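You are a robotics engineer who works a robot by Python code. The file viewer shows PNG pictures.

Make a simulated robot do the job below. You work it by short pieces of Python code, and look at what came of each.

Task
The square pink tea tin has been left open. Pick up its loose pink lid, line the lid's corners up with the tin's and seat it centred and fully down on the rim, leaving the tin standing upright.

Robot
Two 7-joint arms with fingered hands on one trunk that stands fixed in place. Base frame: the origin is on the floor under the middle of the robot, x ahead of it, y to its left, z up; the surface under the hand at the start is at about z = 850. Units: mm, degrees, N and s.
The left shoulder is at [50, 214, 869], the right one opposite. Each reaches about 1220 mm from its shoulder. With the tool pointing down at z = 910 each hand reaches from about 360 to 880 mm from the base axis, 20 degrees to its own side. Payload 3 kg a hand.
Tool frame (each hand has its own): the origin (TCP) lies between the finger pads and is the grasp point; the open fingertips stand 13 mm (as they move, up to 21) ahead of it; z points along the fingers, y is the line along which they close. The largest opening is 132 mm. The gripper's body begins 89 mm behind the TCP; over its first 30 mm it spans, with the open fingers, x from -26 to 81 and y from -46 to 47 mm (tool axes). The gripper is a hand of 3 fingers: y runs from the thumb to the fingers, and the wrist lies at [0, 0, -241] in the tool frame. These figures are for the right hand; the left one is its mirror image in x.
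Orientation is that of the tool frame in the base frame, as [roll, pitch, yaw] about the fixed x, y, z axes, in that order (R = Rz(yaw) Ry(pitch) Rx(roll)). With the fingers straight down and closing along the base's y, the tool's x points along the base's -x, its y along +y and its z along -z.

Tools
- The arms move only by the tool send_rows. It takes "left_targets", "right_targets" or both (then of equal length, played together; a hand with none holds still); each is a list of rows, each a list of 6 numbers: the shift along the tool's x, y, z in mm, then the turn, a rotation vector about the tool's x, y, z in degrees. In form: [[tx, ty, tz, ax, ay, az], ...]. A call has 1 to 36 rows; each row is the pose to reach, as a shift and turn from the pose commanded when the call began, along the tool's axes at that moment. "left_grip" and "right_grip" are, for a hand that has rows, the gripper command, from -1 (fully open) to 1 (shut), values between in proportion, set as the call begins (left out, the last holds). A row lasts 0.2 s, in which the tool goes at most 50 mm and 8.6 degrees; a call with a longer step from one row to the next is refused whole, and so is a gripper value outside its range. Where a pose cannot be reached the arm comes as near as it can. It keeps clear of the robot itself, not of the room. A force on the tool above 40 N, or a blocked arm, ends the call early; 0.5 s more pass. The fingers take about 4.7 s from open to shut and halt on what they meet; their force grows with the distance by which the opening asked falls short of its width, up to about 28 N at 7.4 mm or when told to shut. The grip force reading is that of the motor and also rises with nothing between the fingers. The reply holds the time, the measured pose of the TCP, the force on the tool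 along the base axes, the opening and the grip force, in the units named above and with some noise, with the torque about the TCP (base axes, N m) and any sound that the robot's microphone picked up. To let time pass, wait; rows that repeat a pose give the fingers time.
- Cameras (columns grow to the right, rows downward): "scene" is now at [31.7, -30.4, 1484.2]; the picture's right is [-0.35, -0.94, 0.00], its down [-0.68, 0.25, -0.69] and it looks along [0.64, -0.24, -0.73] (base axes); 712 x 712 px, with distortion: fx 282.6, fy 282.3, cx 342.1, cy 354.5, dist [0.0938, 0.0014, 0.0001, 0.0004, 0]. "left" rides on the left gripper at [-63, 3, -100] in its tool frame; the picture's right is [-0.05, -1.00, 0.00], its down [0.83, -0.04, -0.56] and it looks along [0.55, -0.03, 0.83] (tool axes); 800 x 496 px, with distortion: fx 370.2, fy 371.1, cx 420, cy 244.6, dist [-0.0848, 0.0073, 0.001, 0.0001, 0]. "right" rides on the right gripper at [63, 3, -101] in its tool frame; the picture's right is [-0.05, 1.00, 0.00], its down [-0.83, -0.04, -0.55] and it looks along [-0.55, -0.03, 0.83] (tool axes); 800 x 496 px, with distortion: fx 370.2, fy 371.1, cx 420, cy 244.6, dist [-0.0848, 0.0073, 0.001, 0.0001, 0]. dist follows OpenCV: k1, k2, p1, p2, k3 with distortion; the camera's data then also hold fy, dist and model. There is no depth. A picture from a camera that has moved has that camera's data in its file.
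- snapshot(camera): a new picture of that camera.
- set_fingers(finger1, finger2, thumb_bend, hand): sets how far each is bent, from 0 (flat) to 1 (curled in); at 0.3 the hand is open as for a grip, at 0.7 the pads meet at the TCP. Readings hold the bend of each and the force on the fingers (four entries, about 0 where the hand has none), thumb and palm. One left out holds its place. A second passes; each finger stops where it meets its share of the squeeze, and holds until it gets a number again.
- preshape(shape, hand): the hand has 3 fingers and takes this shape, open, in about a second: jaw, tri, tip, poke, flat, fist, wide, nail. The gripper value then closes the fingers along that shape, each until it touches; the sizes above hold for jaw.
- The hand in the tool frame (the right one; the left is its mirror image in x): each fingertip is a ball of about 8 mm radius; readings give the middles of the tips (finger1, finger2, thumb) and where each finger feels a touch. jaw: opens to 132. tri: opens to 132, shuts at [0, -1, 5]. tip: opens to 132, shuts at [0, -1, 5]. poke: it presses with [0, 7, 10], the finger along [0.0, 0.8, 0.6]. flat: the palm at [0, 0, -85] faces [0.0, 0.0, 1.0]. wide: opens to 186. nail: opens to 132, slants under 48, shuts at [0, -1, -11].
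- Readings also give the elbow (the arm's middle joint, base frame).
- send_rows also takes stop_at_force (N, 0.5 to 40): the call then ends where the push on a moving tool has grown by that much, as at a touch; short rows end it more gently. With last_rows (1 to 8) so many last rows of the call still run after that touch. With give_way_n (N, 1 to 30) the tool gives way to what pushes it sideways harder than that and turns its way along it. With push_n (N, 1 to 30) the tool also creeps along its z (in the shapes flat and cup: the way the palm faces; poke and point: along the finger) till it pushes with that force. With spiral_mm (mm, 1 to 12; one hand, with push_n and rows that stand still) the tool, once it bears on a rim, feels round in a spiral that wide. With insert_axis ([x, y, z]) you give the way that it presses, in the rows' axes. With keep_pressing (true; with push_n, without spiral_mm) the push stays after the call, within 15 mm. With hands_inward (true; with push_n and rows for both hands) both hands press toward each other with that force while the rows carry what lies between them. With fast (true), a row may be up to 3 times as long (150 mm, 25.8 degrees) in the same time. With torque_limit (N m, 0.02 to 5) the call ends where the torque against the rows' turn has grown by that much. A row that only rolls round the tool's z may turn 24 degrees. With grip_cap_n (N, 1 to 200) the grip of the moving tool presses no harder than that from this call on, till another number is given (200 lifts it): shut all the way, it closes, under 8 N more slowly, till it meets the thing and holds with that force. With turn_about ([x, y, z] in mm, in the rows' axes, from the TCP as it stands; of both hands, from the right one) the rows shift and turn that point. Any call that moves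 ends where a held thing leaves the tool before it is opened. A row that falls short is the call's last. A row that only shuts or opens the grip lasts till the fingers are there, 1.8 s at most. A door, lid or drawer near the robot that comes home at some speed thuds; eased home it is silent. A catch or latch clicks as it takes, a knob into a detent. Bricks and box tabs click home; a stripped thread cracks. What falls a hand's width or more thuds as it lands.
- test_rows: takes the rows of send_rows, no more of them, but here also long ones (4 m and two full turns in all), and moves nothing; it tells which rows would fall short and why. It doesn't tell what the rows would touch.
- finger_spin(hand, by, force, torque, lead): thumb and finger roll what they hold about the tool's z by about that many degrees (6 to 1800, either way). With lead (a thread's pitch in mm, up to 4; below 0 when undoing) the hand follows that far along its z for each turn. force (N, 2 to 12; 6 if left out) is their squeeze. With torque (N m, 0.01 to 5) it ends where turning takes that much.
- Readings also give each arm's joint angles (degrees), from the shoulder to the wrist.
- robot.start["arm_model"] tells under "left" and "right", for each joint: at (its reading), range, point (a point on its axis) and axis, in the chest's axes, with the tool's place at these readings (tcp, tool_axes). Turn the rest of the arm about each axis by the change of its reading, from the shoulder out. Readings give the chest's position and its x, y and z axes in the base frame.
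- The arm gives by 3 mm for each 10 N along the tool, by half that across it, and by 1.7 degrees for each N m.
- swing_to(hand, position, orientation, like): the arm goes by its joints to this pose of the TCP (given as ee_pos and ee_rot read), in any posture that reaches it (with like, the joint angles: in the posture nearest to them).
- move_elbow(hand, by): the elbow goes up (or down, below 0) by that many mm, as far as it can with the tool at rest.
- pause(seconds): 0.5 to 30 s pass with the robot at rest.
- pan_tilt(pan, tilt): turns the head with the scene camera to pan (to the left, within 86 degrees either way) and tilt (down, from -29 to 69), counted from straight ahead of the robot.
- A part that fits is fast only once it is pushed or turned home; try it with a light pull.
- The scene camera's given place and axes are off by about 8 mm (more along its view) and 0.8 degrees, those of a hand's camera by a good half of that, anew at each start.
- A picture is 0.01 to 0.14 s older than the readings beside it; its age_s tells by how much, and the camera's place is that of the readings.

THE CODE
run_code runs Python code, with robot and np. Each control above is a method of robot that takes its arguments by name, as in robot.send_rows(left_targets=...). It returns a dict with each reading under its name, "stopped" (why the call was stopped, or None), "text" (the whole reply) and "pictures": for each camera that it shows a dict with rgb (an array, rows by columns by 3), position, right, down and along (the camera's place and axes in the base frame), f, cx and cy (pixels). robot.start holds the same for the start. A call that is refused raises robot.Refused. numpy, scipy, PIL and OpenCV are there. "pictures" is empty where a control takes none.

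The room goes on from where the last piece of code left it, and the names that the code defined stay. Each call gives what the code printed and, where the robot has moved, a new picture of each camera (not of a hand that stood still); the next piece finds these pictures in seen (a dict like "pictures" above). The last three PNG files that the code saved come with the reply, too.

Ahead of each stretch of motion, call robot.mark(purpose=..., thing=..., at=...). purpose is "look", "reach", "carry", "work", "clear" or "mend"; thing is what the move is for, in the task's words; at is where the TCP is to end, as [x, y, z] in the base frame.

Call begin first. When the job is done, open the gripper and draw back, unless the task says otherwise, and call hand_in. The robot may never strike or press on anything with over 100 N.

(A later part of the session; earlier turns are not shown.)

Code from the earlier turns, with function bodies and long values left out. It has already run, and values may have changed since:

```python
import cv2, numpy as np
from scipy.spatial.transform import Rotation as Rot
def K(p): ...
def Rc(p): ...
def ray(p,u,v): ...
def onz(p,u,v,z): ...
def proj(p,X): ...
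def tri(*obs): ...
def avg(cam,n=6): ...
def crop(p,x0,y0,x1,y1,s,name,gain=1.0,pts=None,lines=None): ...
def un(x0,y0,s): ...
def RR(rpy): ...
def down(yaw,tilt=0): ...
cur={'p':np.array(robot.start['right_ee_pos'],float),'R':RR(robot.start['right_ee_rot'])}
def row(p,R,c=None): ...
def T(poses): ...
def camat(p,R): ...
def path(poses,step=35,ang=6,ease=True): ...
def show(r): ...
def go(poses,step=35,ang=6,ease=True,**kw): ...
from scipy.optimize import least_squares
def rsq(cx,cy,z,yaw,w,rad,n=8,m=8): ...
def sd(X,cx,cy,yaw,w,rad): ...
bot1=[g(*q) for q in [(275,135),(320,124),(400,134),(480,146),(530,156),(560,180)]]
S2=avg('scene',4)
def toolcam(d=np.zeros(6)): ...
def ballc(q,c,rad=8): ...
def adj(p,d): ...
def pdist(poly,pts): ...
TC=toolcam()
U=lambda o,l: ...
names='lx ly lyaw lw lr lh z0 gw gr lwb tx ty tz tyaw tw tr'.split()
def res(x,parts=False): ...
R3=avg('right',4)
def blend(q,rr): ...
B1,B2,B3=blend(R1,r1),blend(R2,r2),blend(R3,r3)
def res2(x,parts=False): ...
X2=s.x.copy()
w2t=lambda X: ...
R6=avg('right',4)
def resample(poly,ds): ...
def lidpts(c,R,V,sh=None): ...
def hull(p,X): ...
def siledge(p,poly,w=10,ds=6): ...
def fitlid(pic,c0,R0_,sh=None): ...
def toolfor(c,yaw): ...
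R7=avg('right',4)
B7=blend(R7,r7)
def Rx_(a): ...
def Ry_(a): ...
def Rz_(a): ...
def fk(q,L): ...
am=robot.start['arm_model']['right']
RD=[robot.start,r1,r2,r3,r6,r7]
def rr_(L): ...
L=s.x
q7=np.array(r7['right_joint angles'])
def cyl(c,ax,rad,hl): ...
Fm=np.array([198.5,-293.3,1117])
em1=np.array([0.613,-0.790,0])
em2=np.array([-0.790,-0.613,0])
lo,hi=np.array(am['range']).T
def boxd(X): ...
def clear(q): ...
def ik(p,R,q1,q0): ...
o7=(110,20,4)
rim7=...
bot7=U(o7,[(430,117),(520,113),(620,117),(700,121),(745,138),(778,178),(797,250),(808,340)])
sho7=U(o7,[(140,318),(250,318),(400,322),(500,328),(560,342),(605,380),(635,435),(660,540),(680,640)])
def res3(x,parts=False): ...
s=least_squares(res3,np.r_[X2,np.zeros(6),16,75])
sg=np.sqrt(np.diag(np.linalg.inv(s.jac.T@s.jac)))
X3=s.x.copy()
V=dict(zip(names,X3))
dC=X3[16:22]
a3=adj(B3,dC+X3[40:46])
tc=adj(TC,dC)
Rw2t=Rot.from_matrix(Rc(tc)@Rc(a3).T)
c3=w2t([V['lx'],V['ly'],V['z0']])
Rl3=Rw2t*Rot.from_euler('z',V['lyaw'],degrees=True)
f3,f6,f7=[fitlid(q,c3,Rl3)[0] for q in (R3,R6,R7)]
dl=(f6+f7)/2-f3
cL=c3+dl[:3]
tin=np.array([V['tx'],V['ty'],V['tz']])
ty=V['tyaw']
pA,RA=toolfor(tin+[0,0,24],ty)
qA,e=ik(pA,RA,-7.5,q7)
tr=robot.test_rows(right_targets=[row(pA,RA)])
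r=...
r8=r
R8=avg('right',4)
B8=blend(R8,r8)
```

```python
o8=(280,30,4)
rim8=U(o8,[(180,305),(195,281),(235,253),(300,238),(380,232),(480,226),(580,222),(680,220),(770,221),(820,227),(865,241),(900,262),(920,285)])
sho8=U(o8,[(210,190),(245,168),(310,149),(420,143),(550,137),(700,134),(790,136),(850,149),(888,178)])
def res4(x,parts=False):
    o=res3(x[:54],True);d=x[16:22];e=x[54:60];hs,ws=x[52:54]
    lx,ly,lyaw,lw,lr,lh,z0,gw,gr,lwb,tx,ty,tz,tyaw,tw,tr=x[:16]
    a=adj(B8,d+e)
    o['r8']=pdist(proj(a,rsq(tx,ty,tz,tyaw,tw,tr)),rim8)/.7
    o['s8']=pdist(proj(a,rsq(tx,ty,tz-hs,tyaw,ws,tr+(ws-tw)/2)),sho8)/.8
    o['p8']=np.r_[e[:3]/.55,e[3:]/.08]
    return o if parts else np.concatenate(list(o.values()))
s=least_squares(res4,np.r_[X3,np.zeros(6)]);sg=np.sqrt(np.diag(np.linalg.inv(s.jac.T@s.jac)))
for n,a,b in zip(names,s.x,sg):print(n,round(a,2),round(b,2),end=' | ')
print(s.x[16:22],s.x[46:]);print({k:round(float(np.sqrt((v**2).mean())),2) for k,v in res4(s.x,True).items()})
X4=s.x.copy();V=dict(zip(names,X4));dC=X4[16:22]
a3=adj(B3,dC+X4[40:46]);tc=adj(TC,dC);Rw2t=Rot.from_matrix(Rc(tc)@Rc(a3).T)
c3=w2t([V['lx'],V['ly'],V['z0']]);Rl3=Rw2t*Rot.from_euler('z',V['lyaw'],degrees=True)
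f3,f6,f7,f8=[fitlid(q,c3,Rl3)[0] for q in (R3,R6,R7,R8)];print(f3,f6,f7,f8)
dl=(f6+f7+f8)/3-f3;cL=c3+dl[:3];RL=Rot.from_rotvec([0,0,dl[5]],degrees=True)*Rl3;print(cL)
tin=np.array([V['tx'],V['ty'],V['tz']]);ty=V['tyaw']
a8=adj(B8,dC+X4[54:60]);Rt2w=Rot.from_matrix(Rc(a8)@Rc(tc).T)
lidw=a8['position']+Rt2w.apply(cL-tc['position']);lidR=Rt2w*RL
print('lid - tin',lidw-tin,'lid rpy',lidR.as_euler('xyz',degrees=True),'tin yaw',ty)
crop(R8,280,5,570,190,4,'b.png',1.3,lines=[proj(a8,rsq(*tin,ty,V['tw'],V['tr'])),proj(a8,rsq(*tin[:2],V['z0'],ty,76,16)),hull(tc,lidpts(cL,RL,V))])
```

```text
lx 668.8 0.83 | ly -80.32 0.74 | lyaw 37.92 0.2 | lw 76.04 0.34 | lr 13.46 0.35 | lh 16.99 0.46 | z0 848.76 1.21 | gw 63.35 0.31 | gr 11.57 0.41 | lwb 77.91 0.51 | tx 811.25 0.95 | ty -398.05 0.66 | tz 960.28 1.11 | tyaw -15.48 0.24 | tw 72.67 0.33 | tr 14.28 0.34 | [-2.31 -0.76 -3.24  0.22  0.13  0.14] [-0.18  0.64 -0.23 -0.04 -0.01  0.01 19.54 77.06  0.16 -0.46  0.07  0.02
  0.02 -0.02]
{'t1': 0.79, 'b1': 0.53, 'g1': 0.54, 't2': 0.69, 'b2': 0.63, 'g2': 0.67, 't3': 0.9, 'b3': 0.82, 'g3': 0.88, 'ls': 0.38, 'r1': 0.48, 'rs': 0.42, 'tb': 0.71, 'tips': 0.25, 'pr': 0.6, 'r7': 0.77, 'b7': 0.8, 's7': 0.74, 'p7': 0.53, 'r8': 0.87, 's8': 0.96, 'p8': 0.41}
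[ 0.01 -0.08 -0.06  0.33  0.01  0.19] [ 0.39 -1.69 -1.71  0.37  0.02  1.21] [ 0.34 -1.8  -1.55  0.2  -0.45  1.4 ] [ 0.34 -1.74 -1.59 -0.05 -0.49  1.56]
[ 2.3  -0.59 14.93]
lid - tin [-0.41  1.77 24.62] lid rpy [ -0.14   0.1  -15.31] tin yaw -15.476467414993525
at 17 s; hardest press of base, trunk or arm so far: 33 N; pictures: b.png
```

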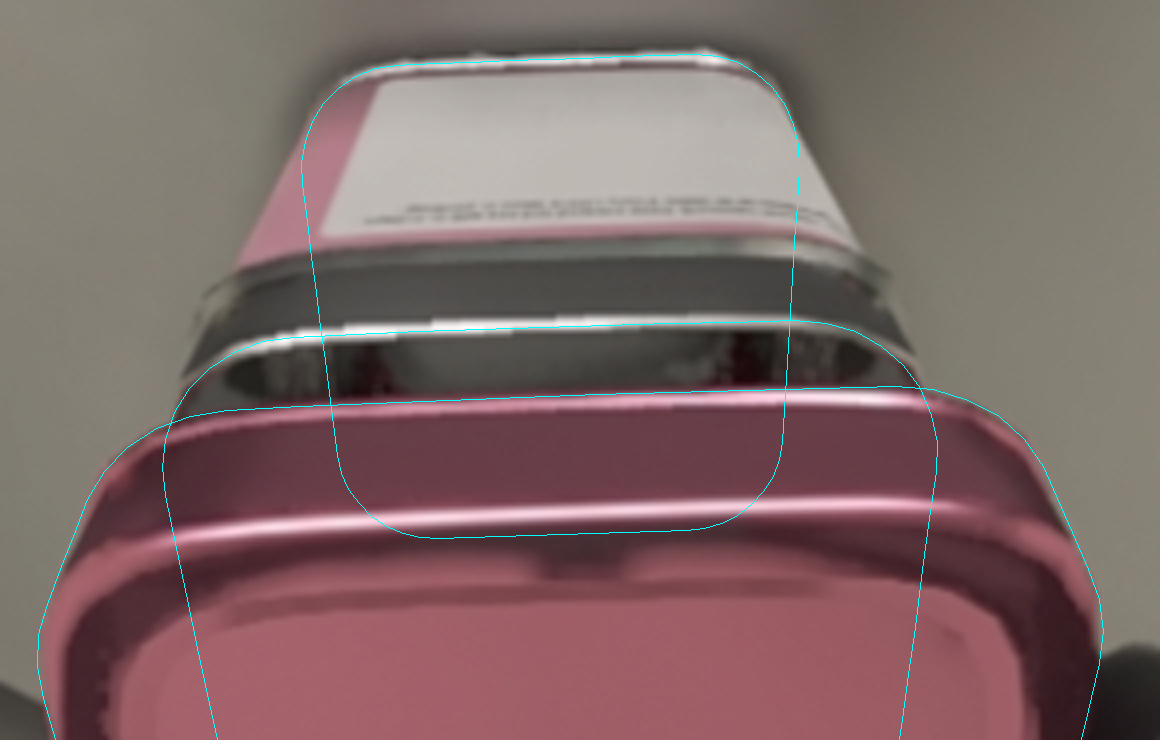

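```python
pB=cur['p']+[0.4,-1.7,-20.5];RB=Rot.from_euler('z',-0.15,degrees=True)*cur['R']
robot.mark(purpose='carry',thing='pink lid',at=pB.tolist())
r=go([(pB,RB)],step=6,stop_at_force=3);r9=r;print(pB,'clear',clear(r['right_joint angles']))
R9=avg('right',4);B9=blend(R9,r9)
crop(R9,280,5,570,190,4,'a.png',1.3)
crop(R9,280,5,570,190,4,'b.png',1.3,lines=[proj(adj(B9,dC),rsq(*tin,ty,V['tw'],V['tr'])),proj(adj(B9,dC),rsq(*(tin-[0,0,X4[52]]),ty,X4[53],V['tr']+2.2))])
```

```text
stopped: None
t: 18.4
right_ee_pos: [810.4, -398.2, 979.6]
right_ee_rot: [-179.5, 8.7, 165.7]
right_force: [-0.9, -0.3, 0.4]
right_moment: [0.01, 0.0, 0.02]
right_width: 75.9
right_grasp_force: 18.2
right_shape: jaw
right_bend: [0.47, 0.48, 0.47]
right_finger forces: [5.9, 11.1, 0.1, 0.0, 17.1, 0.0]
right_fingertips: [[12.0, 46.2, 5.9], [-11.9, 45.1, 5.6], [-0.2, -47.6, 3.8]]
right_touch: [[12.3, 40.3, 6.8], [-11.9, 39.3, 4.6], [-0.5, -42.3, 4.4]]
right_joint angles: [-1.4, 20.9, 9.2, 2.8, -8.7, 32.0, -93.1]
right_elbow: [529.4, -313.2, 1260.2]
right joints allow a turn about the tool's z of: [270.0, -80.0]
hardest press of base, trunk or arm so far: 33 N
stops so far: 1
[ 810.95 -398.16  980.03] clear 82.00102047763757
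at 18 s; hardest press of base, trunk or arm so far: 33 N; pictures: scene, right, a.png, b.png
```

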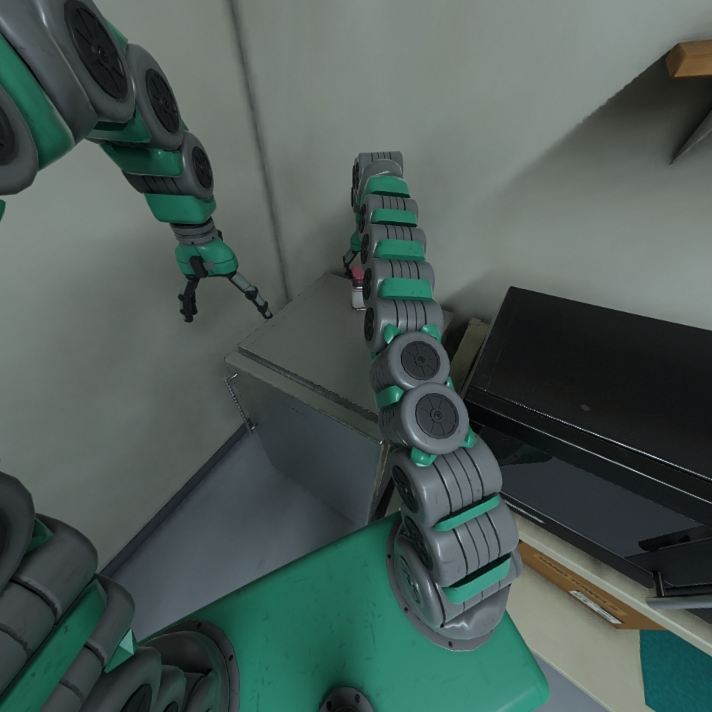

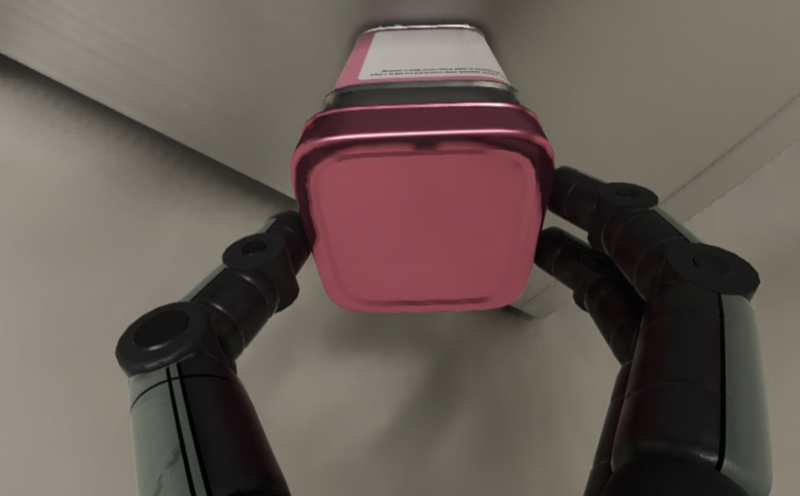

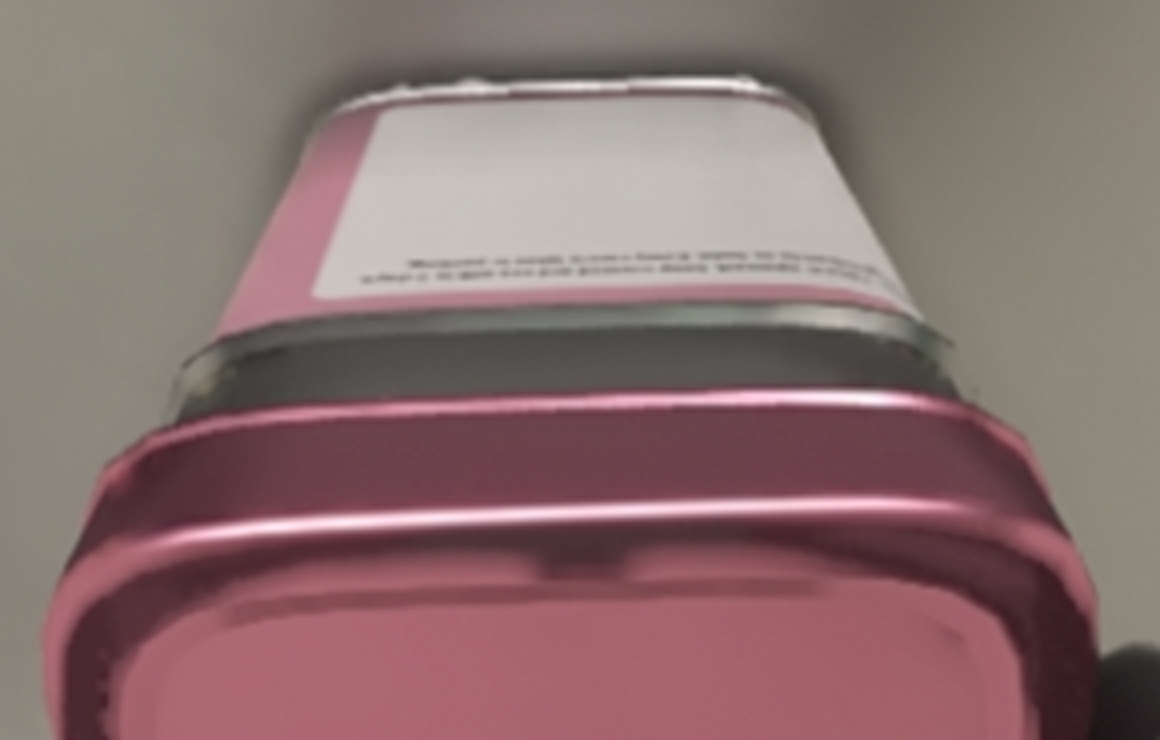

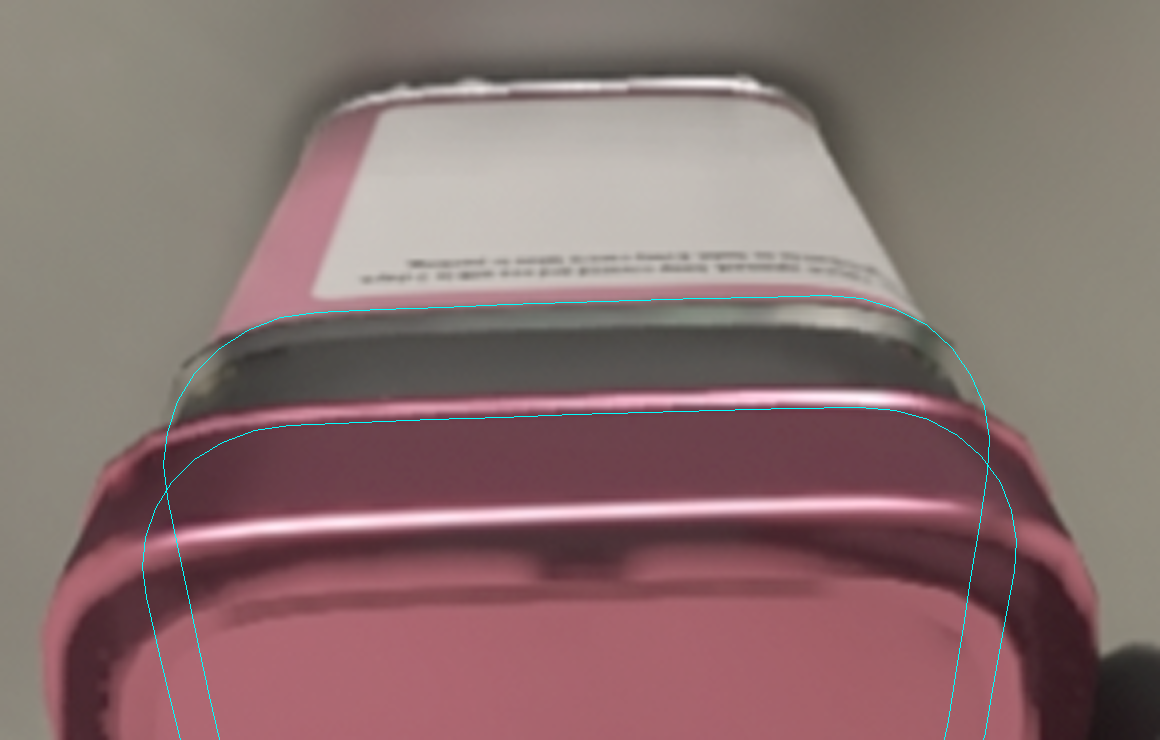

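```python
q=np.array(r9['right_joint angles'])
for q1 in [-1.4,-6,-9,-12,-14,-16]:
    q,e=ik(cur['p'],cur['R'],q1,q);print(q.round(1),round(e,1),'clear',round(clear(q)),'elbow',fk(q,L)[2][8][0].round())
robot.mark(purpose='mend',thing='pink lid',at=cur['p'].tolist())
r=robot.move_elbow(hand='right',by=-35);show(r);r10=r;print('clear',clear(r['right_joint angles']))
R10=avg('right',4);B10=blend(R10,r10)
crop(R10,280,5,570,190,4,'a.png',1.3)
```

```text
[ -1.4  21.1   9.3   2.4  -8.3  32.3 -93.2] 0.0 clear 82 elbow [ 530. -310. 1259.]
[ -6.   21.7  12.1   1.1  -9.9  33.2 -94.9] 0.0 clear 95 elbow [ 533. -303. 1250.]
[ -9.   22.4  13.9  -0.2 -10.5  34.  -96.2] 0.0 clear 102 elbow [ 535. -298. 1242.]
[-12.   23.5  15.7  -2.1 -10.1  35.5 -97.9] 0.0 clear 109 elbow [ 540. -291. 1227.]
[-14.   25.5  17.3  -5.4  -7.6  37.9 -99.5] 0.2 clear 113 elbow [ 547. -287. 1202.]
[ -16.    25.4   18.4   -5.3   -8.1   37.7 -100.1] 2.1 clear 117 elbow [ 545. -283. 1202.]
stopped: None
t: 19.5
right_ee_pos: [810.7, -398.5, 979.2]
right_ee_rot: [-179.6, 8.7, 165.7]
right_force: [0.3, -0.9, 0.5]
right_moment: [-0.02, -0.02, 0.0]
right_width: 75.9
right_grasp_force: 17.7
right_shape: jaw
right_bend: [0.47, 0.48, 0.47]
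right_finger forces: [6.1, 11.2, 0.0, 0.1, 17.2, 0.0]
right_fingertips: [[12.0, 46.2, 5.9], [-11.9, 45.1, 5.6], [-0.2, -47.6, 3.8]]
right_touch: [[11.6, 40.0, 7.0], [-10.8, 40.1, 5.0], [0.2, -42.3, 4.2]]
right_joint angles: [-11.8, 23.0, 15.6, -1.3, -10.9, 34.8, -97.7]
right_elbow: [535.4, -292.3, 1233.1]
hardest press of base, trunk or arm so far: 33 N
stops so far: 1
clear 108.18486679492258
at 20 s; hardest press of base, trunk or arm so far: 33 N; pictures: scene, a.png
```

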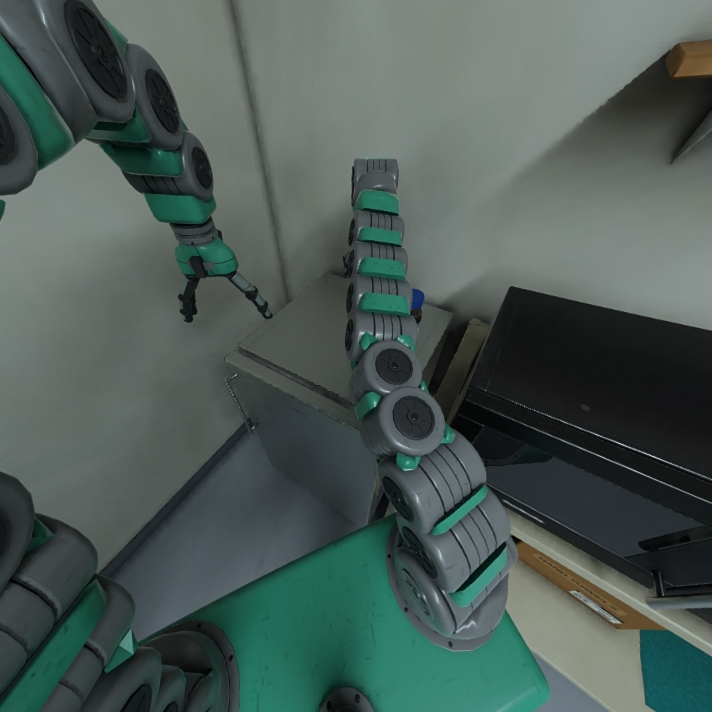

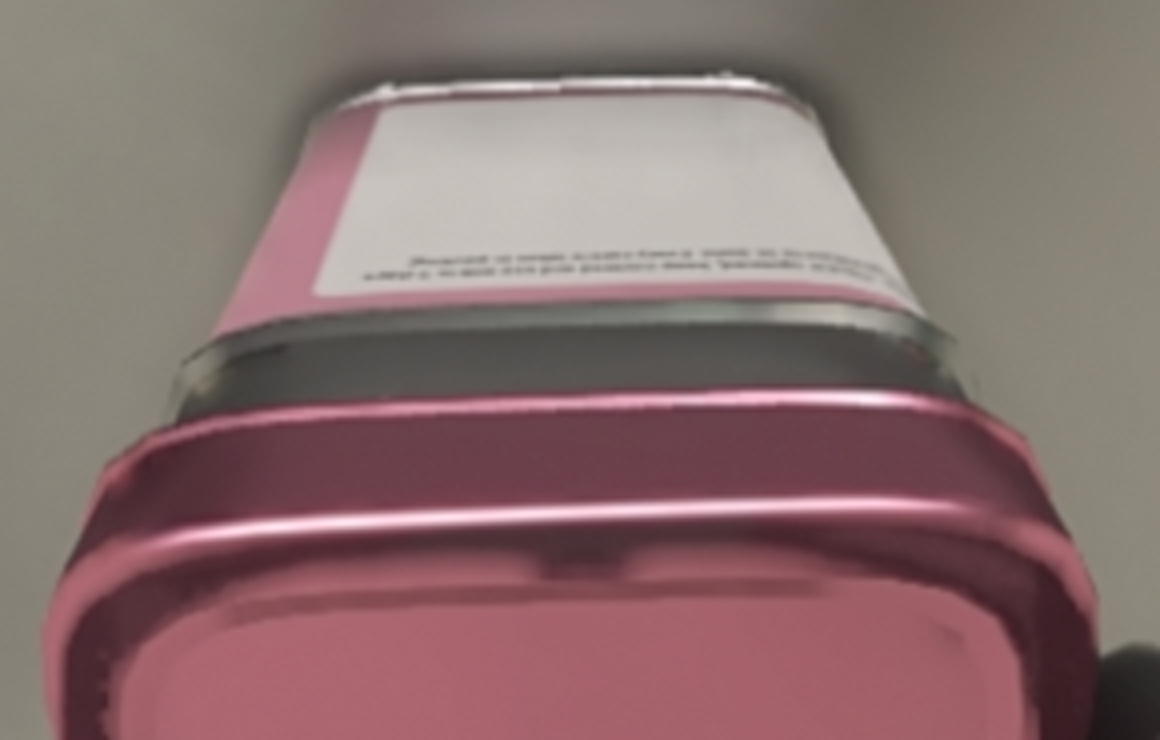

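```python
o10=(280,5,4)
sho10=U(o10,[(184,362),(220,336),(290,315),(420,309),(560,303),(700,300),(830,298),(915,316),(950,343)])
sh=rsq(*(tin-[0,0,X4[52]]),ty,X4[53],V['tr']+(X4[53]-V['tw'])/2)
def shift(p,t): q=dict(p);q['position']=p['position']+t;return q
for nm,pts,dz in [('8',sho8,0),('10',sho10,-20.8)]:
    s=least_squares(lambda t:np.r_[pdist(proj(shift(a8,t),sh),pts)/.6,(t[2]-dz)/.5],[0,0,dz]);print(nm,s.x,s.fun,'lid-tin',lidw+s.x-tin)
# label corner as a check
d8=un(280,5,4)(320,236);d10=un(280,5,4)(313,296)
n=-np.array([np.cos(np.radians(ty)),np.sin(np.radians(ty)),0]);dv=ray(a8,*d8);Xl=a8['position']+dv*((tin+37.5*n-a8['position'])@n)/(dv@n);print(Xl)
s=least_squares(lambda t:proj(shift(a8,np.r_[t,-20.8]),Xl)[0]-d10,[0,0]);print(s.x,lidw[:2]+s.x-tin[:2])
```

```text
8 [ 0.12  0.02 -0.59] [ 2.27  0.06 -0.79 -0.58 -0.1  -0.66 -1.47  1.04  1.34 -1.18] lid-tin [-0.29  1.79 24.03]
10 [  0.25  -1.92 -21.78] [ 2.35  0.9  -0.8  -1.3  -0.91 -1.33 -1.25  1.58  1.88 -1.96] lid-tin [-0.16 -0.15  2.85]
[ 769.03 -409.99  933.78]
[-0.04 -2.05] [-0.45 -0.28]
at 20 s; hardest press of base, trunk or arm so far: 33 N; pictures: none, as the robot has not moved
```

```python
pC=cur['p']+[0.3,0.15,-21]
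robot.mark(purpose='work',thing='pink lid',at=pC.tolist())
r=go([(pC,cur['R'])],step=2.4,ease=False,stop_at_force=10);r11=r;print(pC,'clear',clear(r['right_joint angles']))
R11=avg('right',4);B11=blend(R11,r11)
crop(R11,280,5,570,190,4,'a.png',1.3)
print(fitlid(R11,c3,Rl3)[0]-f8)
```

```text
stopped: None
t: 21.6
right_ee_pos: [811.8, -397.6, 962.4]
right_ee_rot: [-179.5, 8.9, 165.7]
right_force: [-2.7, -0.9, 7.7]
right_moment: [0.01, -0.01, 0.0]
right_width: 75.1
right_grasp_force: 18.1
right_shape: jaw
right_bend: [0.47, 0.48, 0.47]
right_finger forces: [5.9, 11.4, 0.0, 0.1, 17.9, 0.0]
right_fingertips: [[11.6, 44.9, 5.2], [-12.1, 44.1, 5.4], [-0.2, -47.6, 3.8]]
right_touch: [[12.7, 40.1, 5.2], [-10.2, 39.2, 4.7], [0.5, -41.6, 3.7]]
right_joint angles: [-9.0, 21.6, 14.0, 1.8, -11.5, 32.0, -95.5]
right_elbow: [531.4, -300.8, 1245.4]
right joints allow a turn about the tool's z of: [270.0, -80.0]
hardest press of base, trunk or arm so far: 33 N
stops so far: 1
[ 811.25 -398.01  959.03] clear 101.78468187535135
[ 0.02 -0.33 -0.81 -0.31  0.2   0.14]
at 22 s; hardest press of base, trunk or arm so far: 33 N; pictures: scene, right, a.png
```

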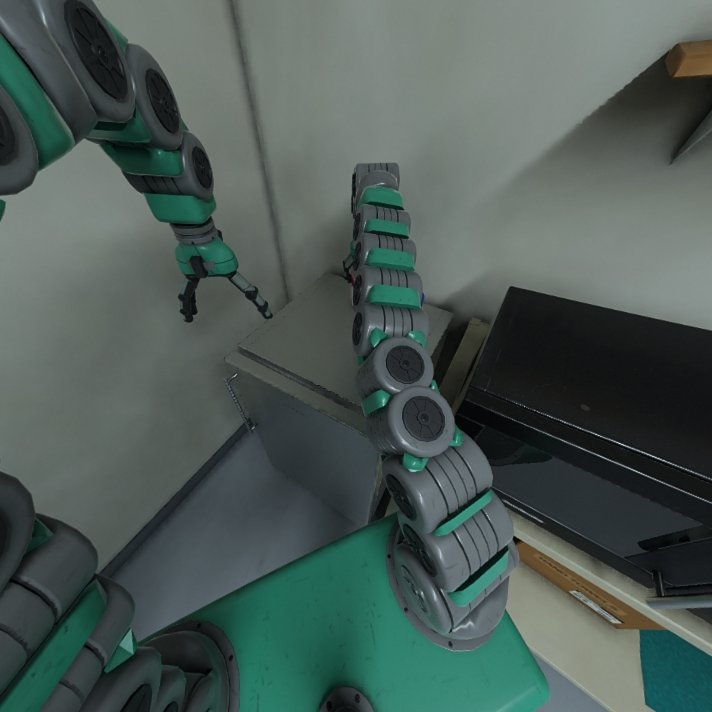

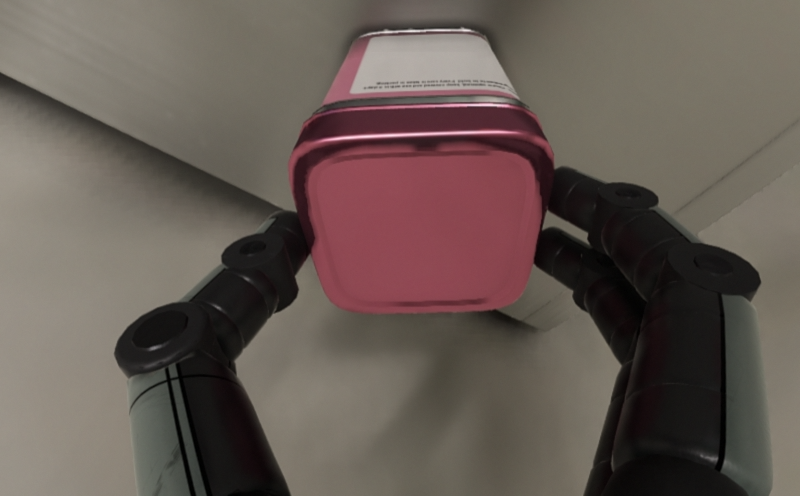

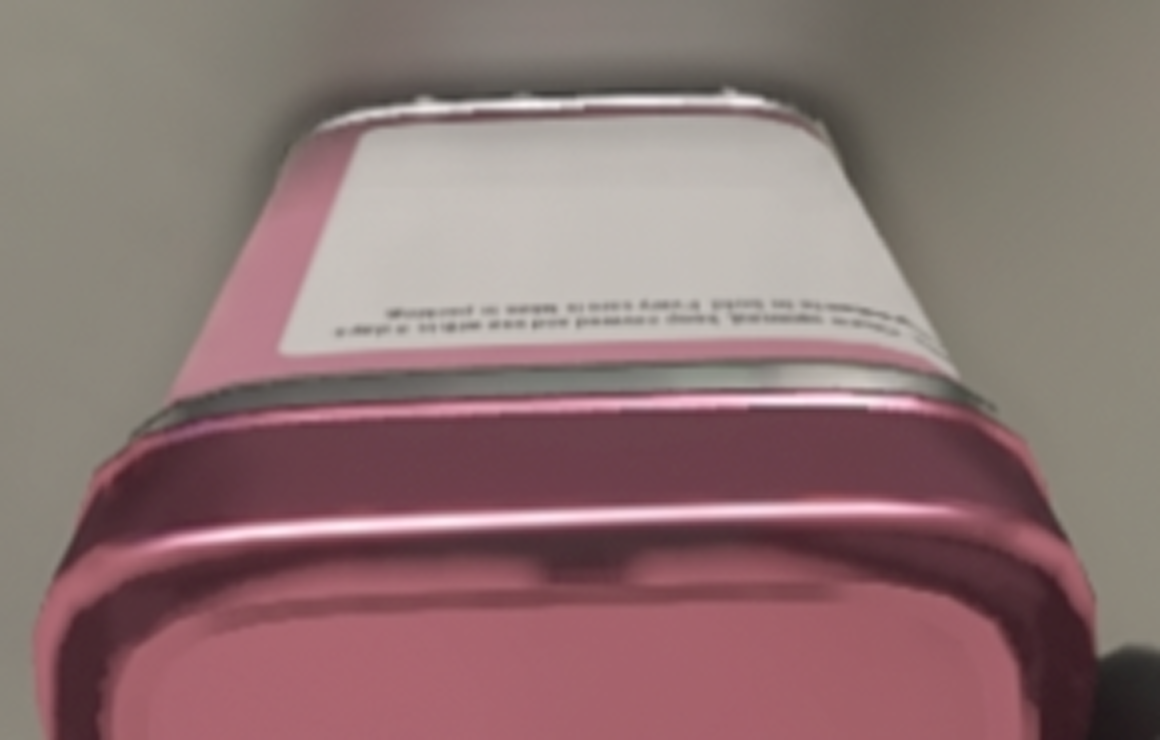

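```python
pD=cur['p']+[-0.9,0.0,-5]
robot.mark(purpose='work',thing='pink lid',at=pD.tolist())
r=go([(pD,cur['R'])],step=1.1,ease=False,stop_at_force=16,grip_cap_n=26);r12=r;print(pD,'clear',clear(r['right_joint angles']))
R12=avg('right',4);B12=blend(R12,r12)
crop(R12,280,5,570,190,4,'a.png',1.3)
print(fitlid(R12,c3,Rl3)[0]-f8)
```

```text
stopped: None
t: 22.8
right_ee_pos: [810.9, -397.9, 961.7]
right_ee_rot: [-179.8, 8.9, 165.7]
right_force: [-2.2, 0.3, 15.8]
right_moment: [0.05, -0.01, -0.02]
right_width: 74.8
right_grasp_force: 25.7
right_shape: jaw
right_bend: [0.47, 0.48, 0.47]
right_finger forces: [9.4, 16.0, 0.0, 0.0, 25.5, 0.0]
right_fingertips: [[11.6, 44.9, 5.2], [-12.1, 44.1, 5.4], [-0.2, -47.5, 4.3]]
right_touch: [[12.0, 40.3, 5.5], [-11.2, 39.7, 5.2], [-0.4, -42.4, 4.0]]
right_joint angles: [-9.0, 21.6, 14.1, 1.9, -11.4, 31.9, -95.5]
right_elbow: [530.0, -302.7, 1241.7]
right joints allow a turn about the tool's z of: [270.0, -80.0]
heard: snap
hardest press of base, trunk or arm so far: 33 N
stops so far: 1
[ 810.35 -398.01  954.03] clear 101.78468187535135
[-0.06  0.01 -1.41 -0.22  0.08  0.12]
at 23 s; hardest press of base, trunk or arm so far: 33 N; pictures: scene, a.png
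```

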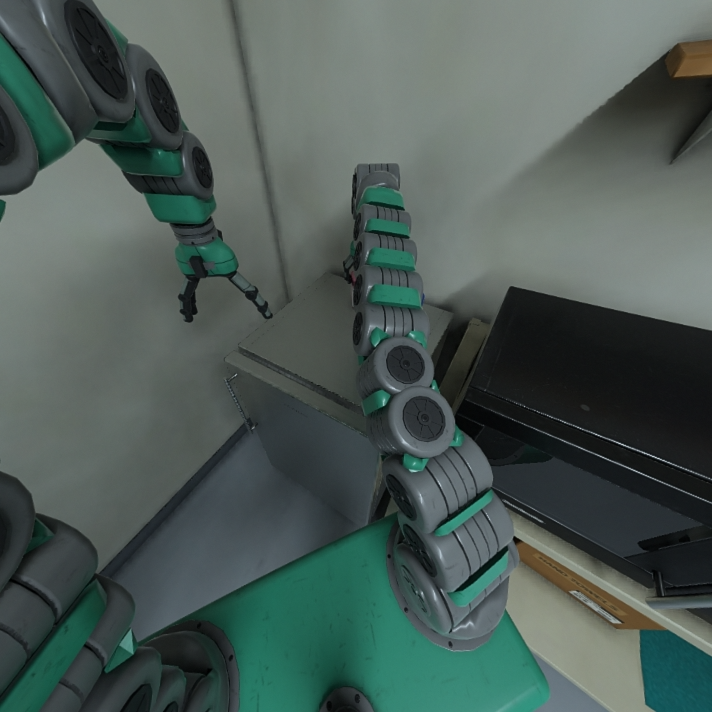

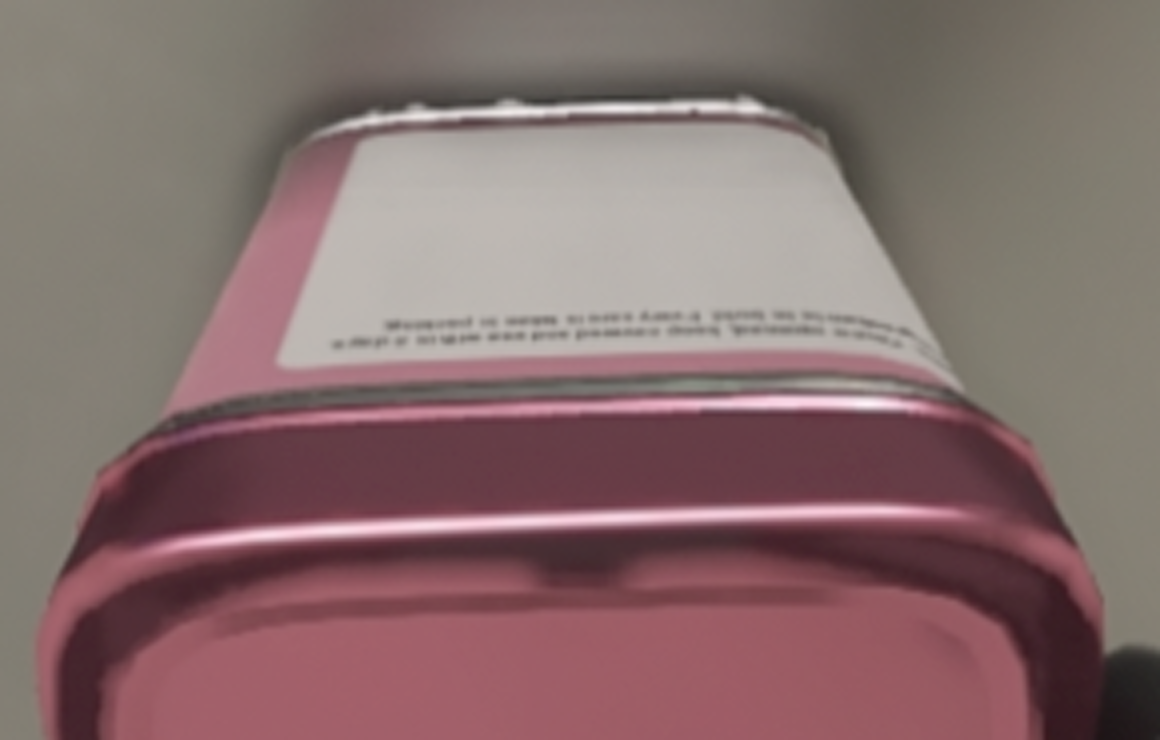

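```python
pE=np.array([811.0,-398.0,966.5])
robot.mark(purpose='work',thing='pink lid',at=pE.tolist())
r=go([(pE,cur['R'])],step=3.2,ease=True);r13=r;print(pE,'clear',clear(r['right_joint angles']))
R13=avg('right',4)
crop(R13,280,5,570,190,4,'a.png',1.3)
print(fitlid(R13,c3,Rl3)[0]-f8)
```

```text
stopped: None
t: 24.1
right_ee_pos: [811.3, -398.0, 965.3]
right_ee_rot: [-179.7, 8.6, 165.9]
right_force: [0.7, -0.6, -3.3]
right_moment: [-0.01, -0.02, -0.01]
right_width: 75.1
right_grasp_force: 25.7
right_shape: jaw
right_bend: [0.47, 0.48, 0.47]
right_finger forces: [9.2, 15.2, 0.0, 0.0, 24.2, 0.0]
right_fingertips: [[12.2, 45.6, 5.7], [-11.8, 45.0, 5.0], [-0.2, -47.5, 4.3]]
right_touch: [[12.0, 40.4, 5.9], [-11.0, 40.1, 5.2], [0.3, -42.0, 4.0]]
right_joint angles: [-8.6, 21.8, 13.7, 1.4, -11.0, 32.6, -95.6]
right_elbow: [532.4, -301.2, 1244.2]
right joints allow a turn about the tool's z of: [270.0, -80.0]
hardest press of base, trunk or arm so far: 33 N
stops so far: 1
[ 811.  -398.   966.5] clear 100.85138788366872
[-0.11  0.1  -0.29  0.02 -0.29  0.2 ]
at 24 s; hardest press of base, trunk or arm so far: 33 N; pictures: scene, right, a.png
```

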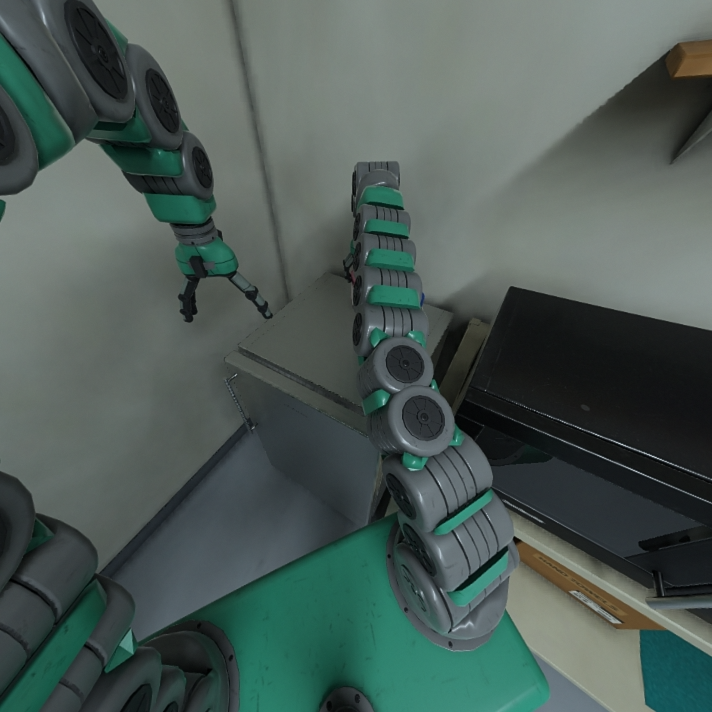

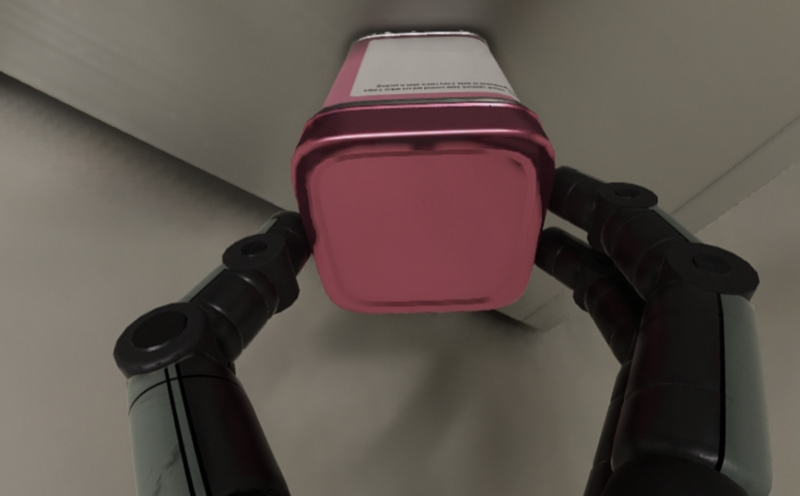

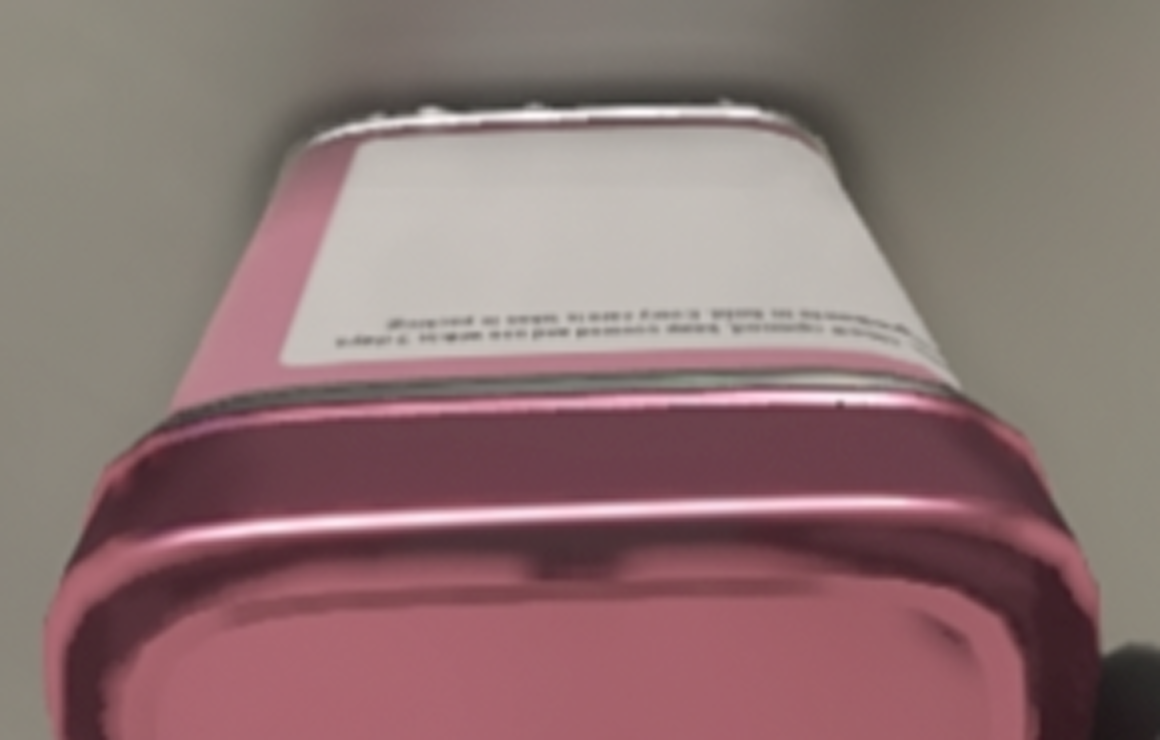

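```python
pF=np.array([811.0,-398.0,960.0])
robot.mark(purpose='work',thing='pink lid',at=pF.tolist())
r=go([(pF,cur['R'])],step=2.2,ease=True)
print('clear',clear(r['right_joint angles']))
if r['right_force'][2]>-0.8 and not r['stopped']:
    robot.mark(purpose='clear',thing='pink lid',at=[715,-290,1075])
    r=robot.send_rows(right_targets=[[0]*6]*2,right_grip=-0.7);show(r)
r14=r
```

```text
stopped: None
t: 25.3
right_ee_pos: [811.6, -397.6, 962.9]
right_ee_rot: [-179.6, 8.8, 165.7]
right_force: [0.0, 0.3, 1.4]
right_moment: [0.05, 0.0, -0.02]
right_width: 75.0
right_grasp_force: 25.7
right_shape: jaw
right_bend: [0.47, 0.48, 0.47]
right_finger forces: [9.1, 15.1, 0.0, 0.0, 24.5, 0.0]
right_fingertips: [[12.2, 45.6, 5.7], [-11.8, 45.0, 5.0], [-0.2, -47.5, 4.3]]
right_touch: [[11.8, 40.1, 5.9], [-10.8, 40.0, 5.0], [-0.4, -42.5, 3.3]]
right_joint angles: [-8.6, 21.7, 13.8, 1.6, -11.0, 32.3, -95.6]
right_elbow: [532.3, -302.0, 1240.3]
right joints allow a turn about the tool's z of: [270.0, -80.0]
hardest press of base, trunk or arm so far: 33 N
stops so far: 1
clear 100.83873667369942
stopped: None
t: 27.0
right_ee_pos: [810.0, -397.9, 960.8]
right_ee_rot: [-179.6, 8.6, 165.6]
right_force: [-0.4, 0.1, -0.6]
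right_mean force: [-0.19, 0.06, 0.61]
right_moment: [0.01, 0.02, 0.02]
right_width: 112.1
right_grasp_force: 0.0
right_shape: jaw
right_bend: [0.36, 0.36, 0.36]
right_finger forces: [0.0, 0.0, 0.1, 0.1, 0.1, 0.1]
right_fingertips: [[11.8, 64.2, 5.6], [-12.1, 63.7, 4.8], [0.5, -64.9, 4.3]]
right_joint angles: [-8.6, 21.8, 13.8, 1.7, -11.1, 32.2, -95.5]
right_elbow: [532.3, -302.0, 1240.3]
right joints allow a turn about the tool's z of: [270.0, -80.0]
hardest press of base, trunk or arm so far: 33 N
stops so far: 1
at 27 s; hardest press of base, trunk or arm so far: 33 N; pictures: scene, right
```

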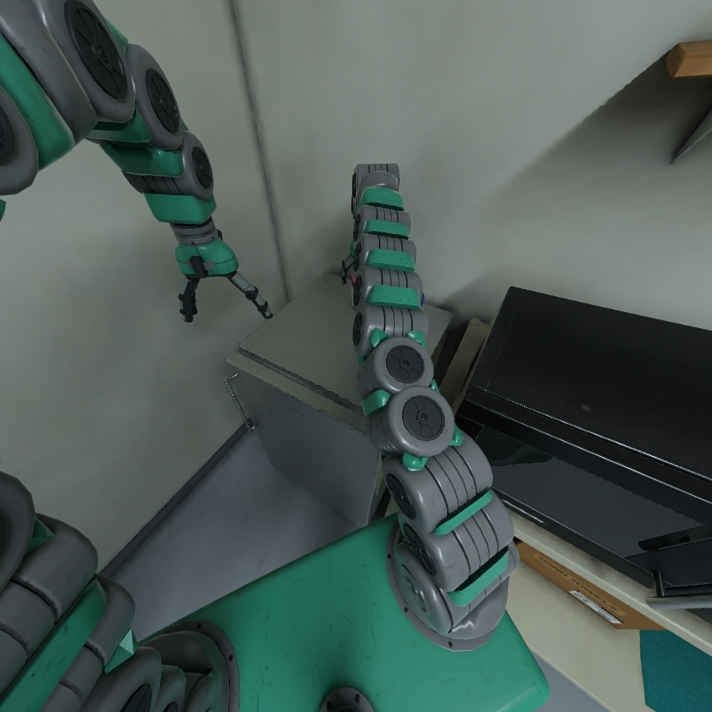

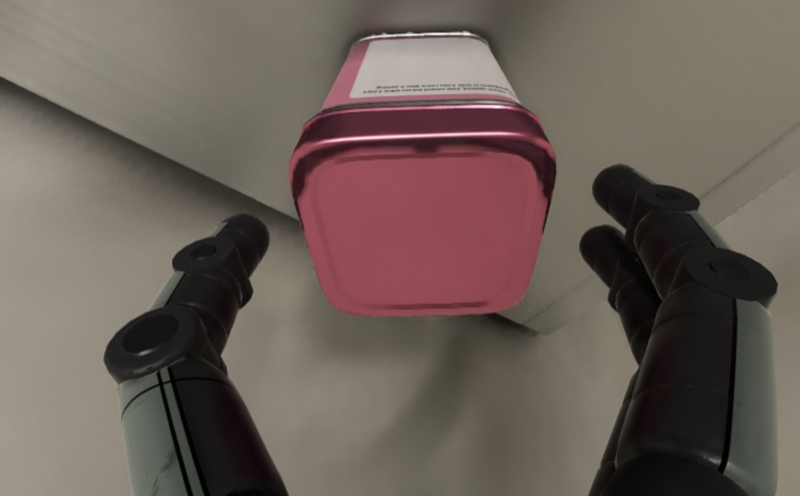

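```python
way=[([792,-393,1005],down(165.6,10)),([690,-305,1060],down(166,10))]
pl=path(way,step=28)
q=np.array(r14['right_joint angles'])
for p,R in pl:
    print(p.round(),[ (q1,round(clear(ik(p,R,q1,q)[0]))) for q1 in (-9,-3,3,9)])
print(T(pl))
```

```text
[ 806. -397.  976.] [(-9, 102), (-3, 86), (3, 71), (9, 57)]
[ 798. -395.  996.] [(-9, 101), (-3, 86), (3, 72), (9, 59)]
[ 787. -391. 1011.] [(-9, 101), (-3, 88), (3, 75), (9, 63)]
[ 773. -383. 1025.] [(-9, 103), (-3, 91), (3, 79), (9, 69)]
[ 757. -371. 1038.] [(-9, 106), (-3, 95), (3, 85), (9, 76)]
[ 740. -355. 1048.] [(-9, 111), (-3, 101), (3, 93), (9, 85)]
[ 721. -337. 1055.] [(-9, 117), (-3, 108), (3, 100), (9, 94)]
[ 704. -320. 1059.] [(-9, 122), (-3, 114), (3, 107), (9, 101)]
[ 690. -305. 1060.] [(-9, 126), (-3, 119), (3, 112), (9, 107)]
every row is in reach
at 27 s; hardest press of base, trunk or arm so far: 33 N; pictures: scene
```

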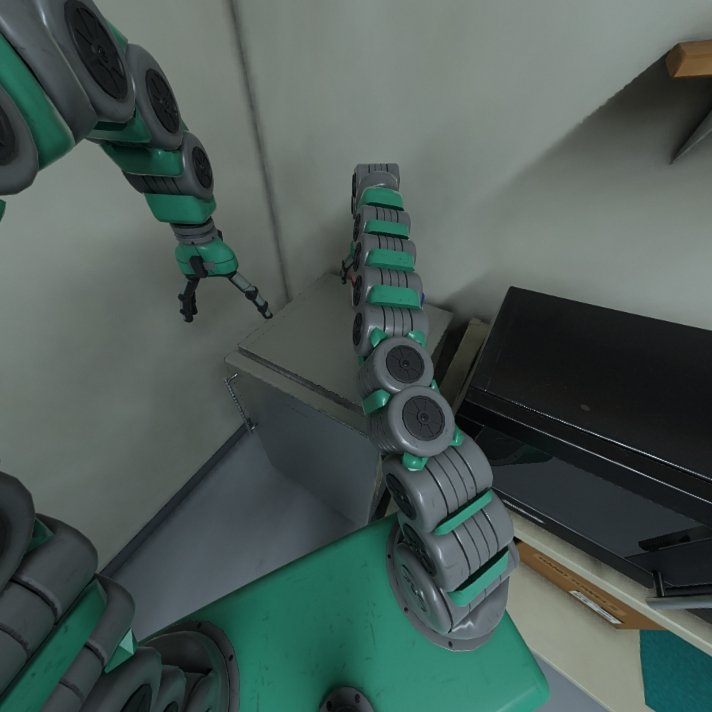

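```python
robot.mark(purpose='clear',thing='pink tea tin',at=[680,-310,1055])
r=go([([772,-387,1000],down(165.6,9.5)),([680,-310,1055],down(166,10))],step=28,right_grip=-1);print('clear',clear(r['right_joint angles']))
R15=avg('right',4);a=adj(blend(R15,r),dC);S15=avg('scene',4)
c=proj(a,tin-[0,0,35])[0].astype(int)
crop(R15,c[0]-110,c[1]-110,c[0]+110,c[1]+110,4,'a.png',1.3)
x=np.zeros(6);Rl=Rot.from_euler('z',ty,degrees=True)
for w in [8,3]:
    F=lambda x:hull(a,lidpts(tin-[0,0,15]+x[:3],Rot.from_rotvec(x[3:],degrees=True)*Rl,V))
crop(R15,c[0]-110,c[1]-110,c[0]+110,c[1]+110,4,'b.png',1.3,lines=[F(x),proj(a,rsq(*tin[:2],V['z0'],ty,76,16))])
dif=np.abs(S15['rgb'].astype(int)-S2['rgb']).max(2);print('microwave region change',dif[290:600,540:].mean(),dif[290:600,540:].max())
```

```text
stopped: None
t: 29.3
right_ee_pos: [678.5, -308.0, 1055.5]
right_ee_rot: [-179.9, 10.0, 166.1]
right_force: [0.4, 0.0, -0.6]
right_moment: [0.0, 0.0, -0.02]
right_width: 131.8
right_grasp_force: 0.1
right_shape: jaw
right_bend: [0.3, 0.3, 0.3]
right_finger forces: [0.0, 0.0, 0.1, 0.0, 0.0, 0.1]
right_fingertips: [[11.3, 73.8, 6.1], [-12.3, 73.0, 5.5], [-0.3, -75.7, 4.4]]
right_joint angles: [-7.9, 9.3, 11.3, 15.6, -21.8, 26.1, -78.4]
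right_elbow: [387.1, -285.0, 1394.5]
right joints allow a turn about the tool's z of: [260.0, -90.0]
hardest press of base, trunk or arm so far: 33 N
stops so far: 1
clear 127.03424032586942
microwave region change 1.893417104276069 113
at 29 s; hardest press of base, trunk or arm so far: 33 N; pictures: scene, right, a.png, b.png
```

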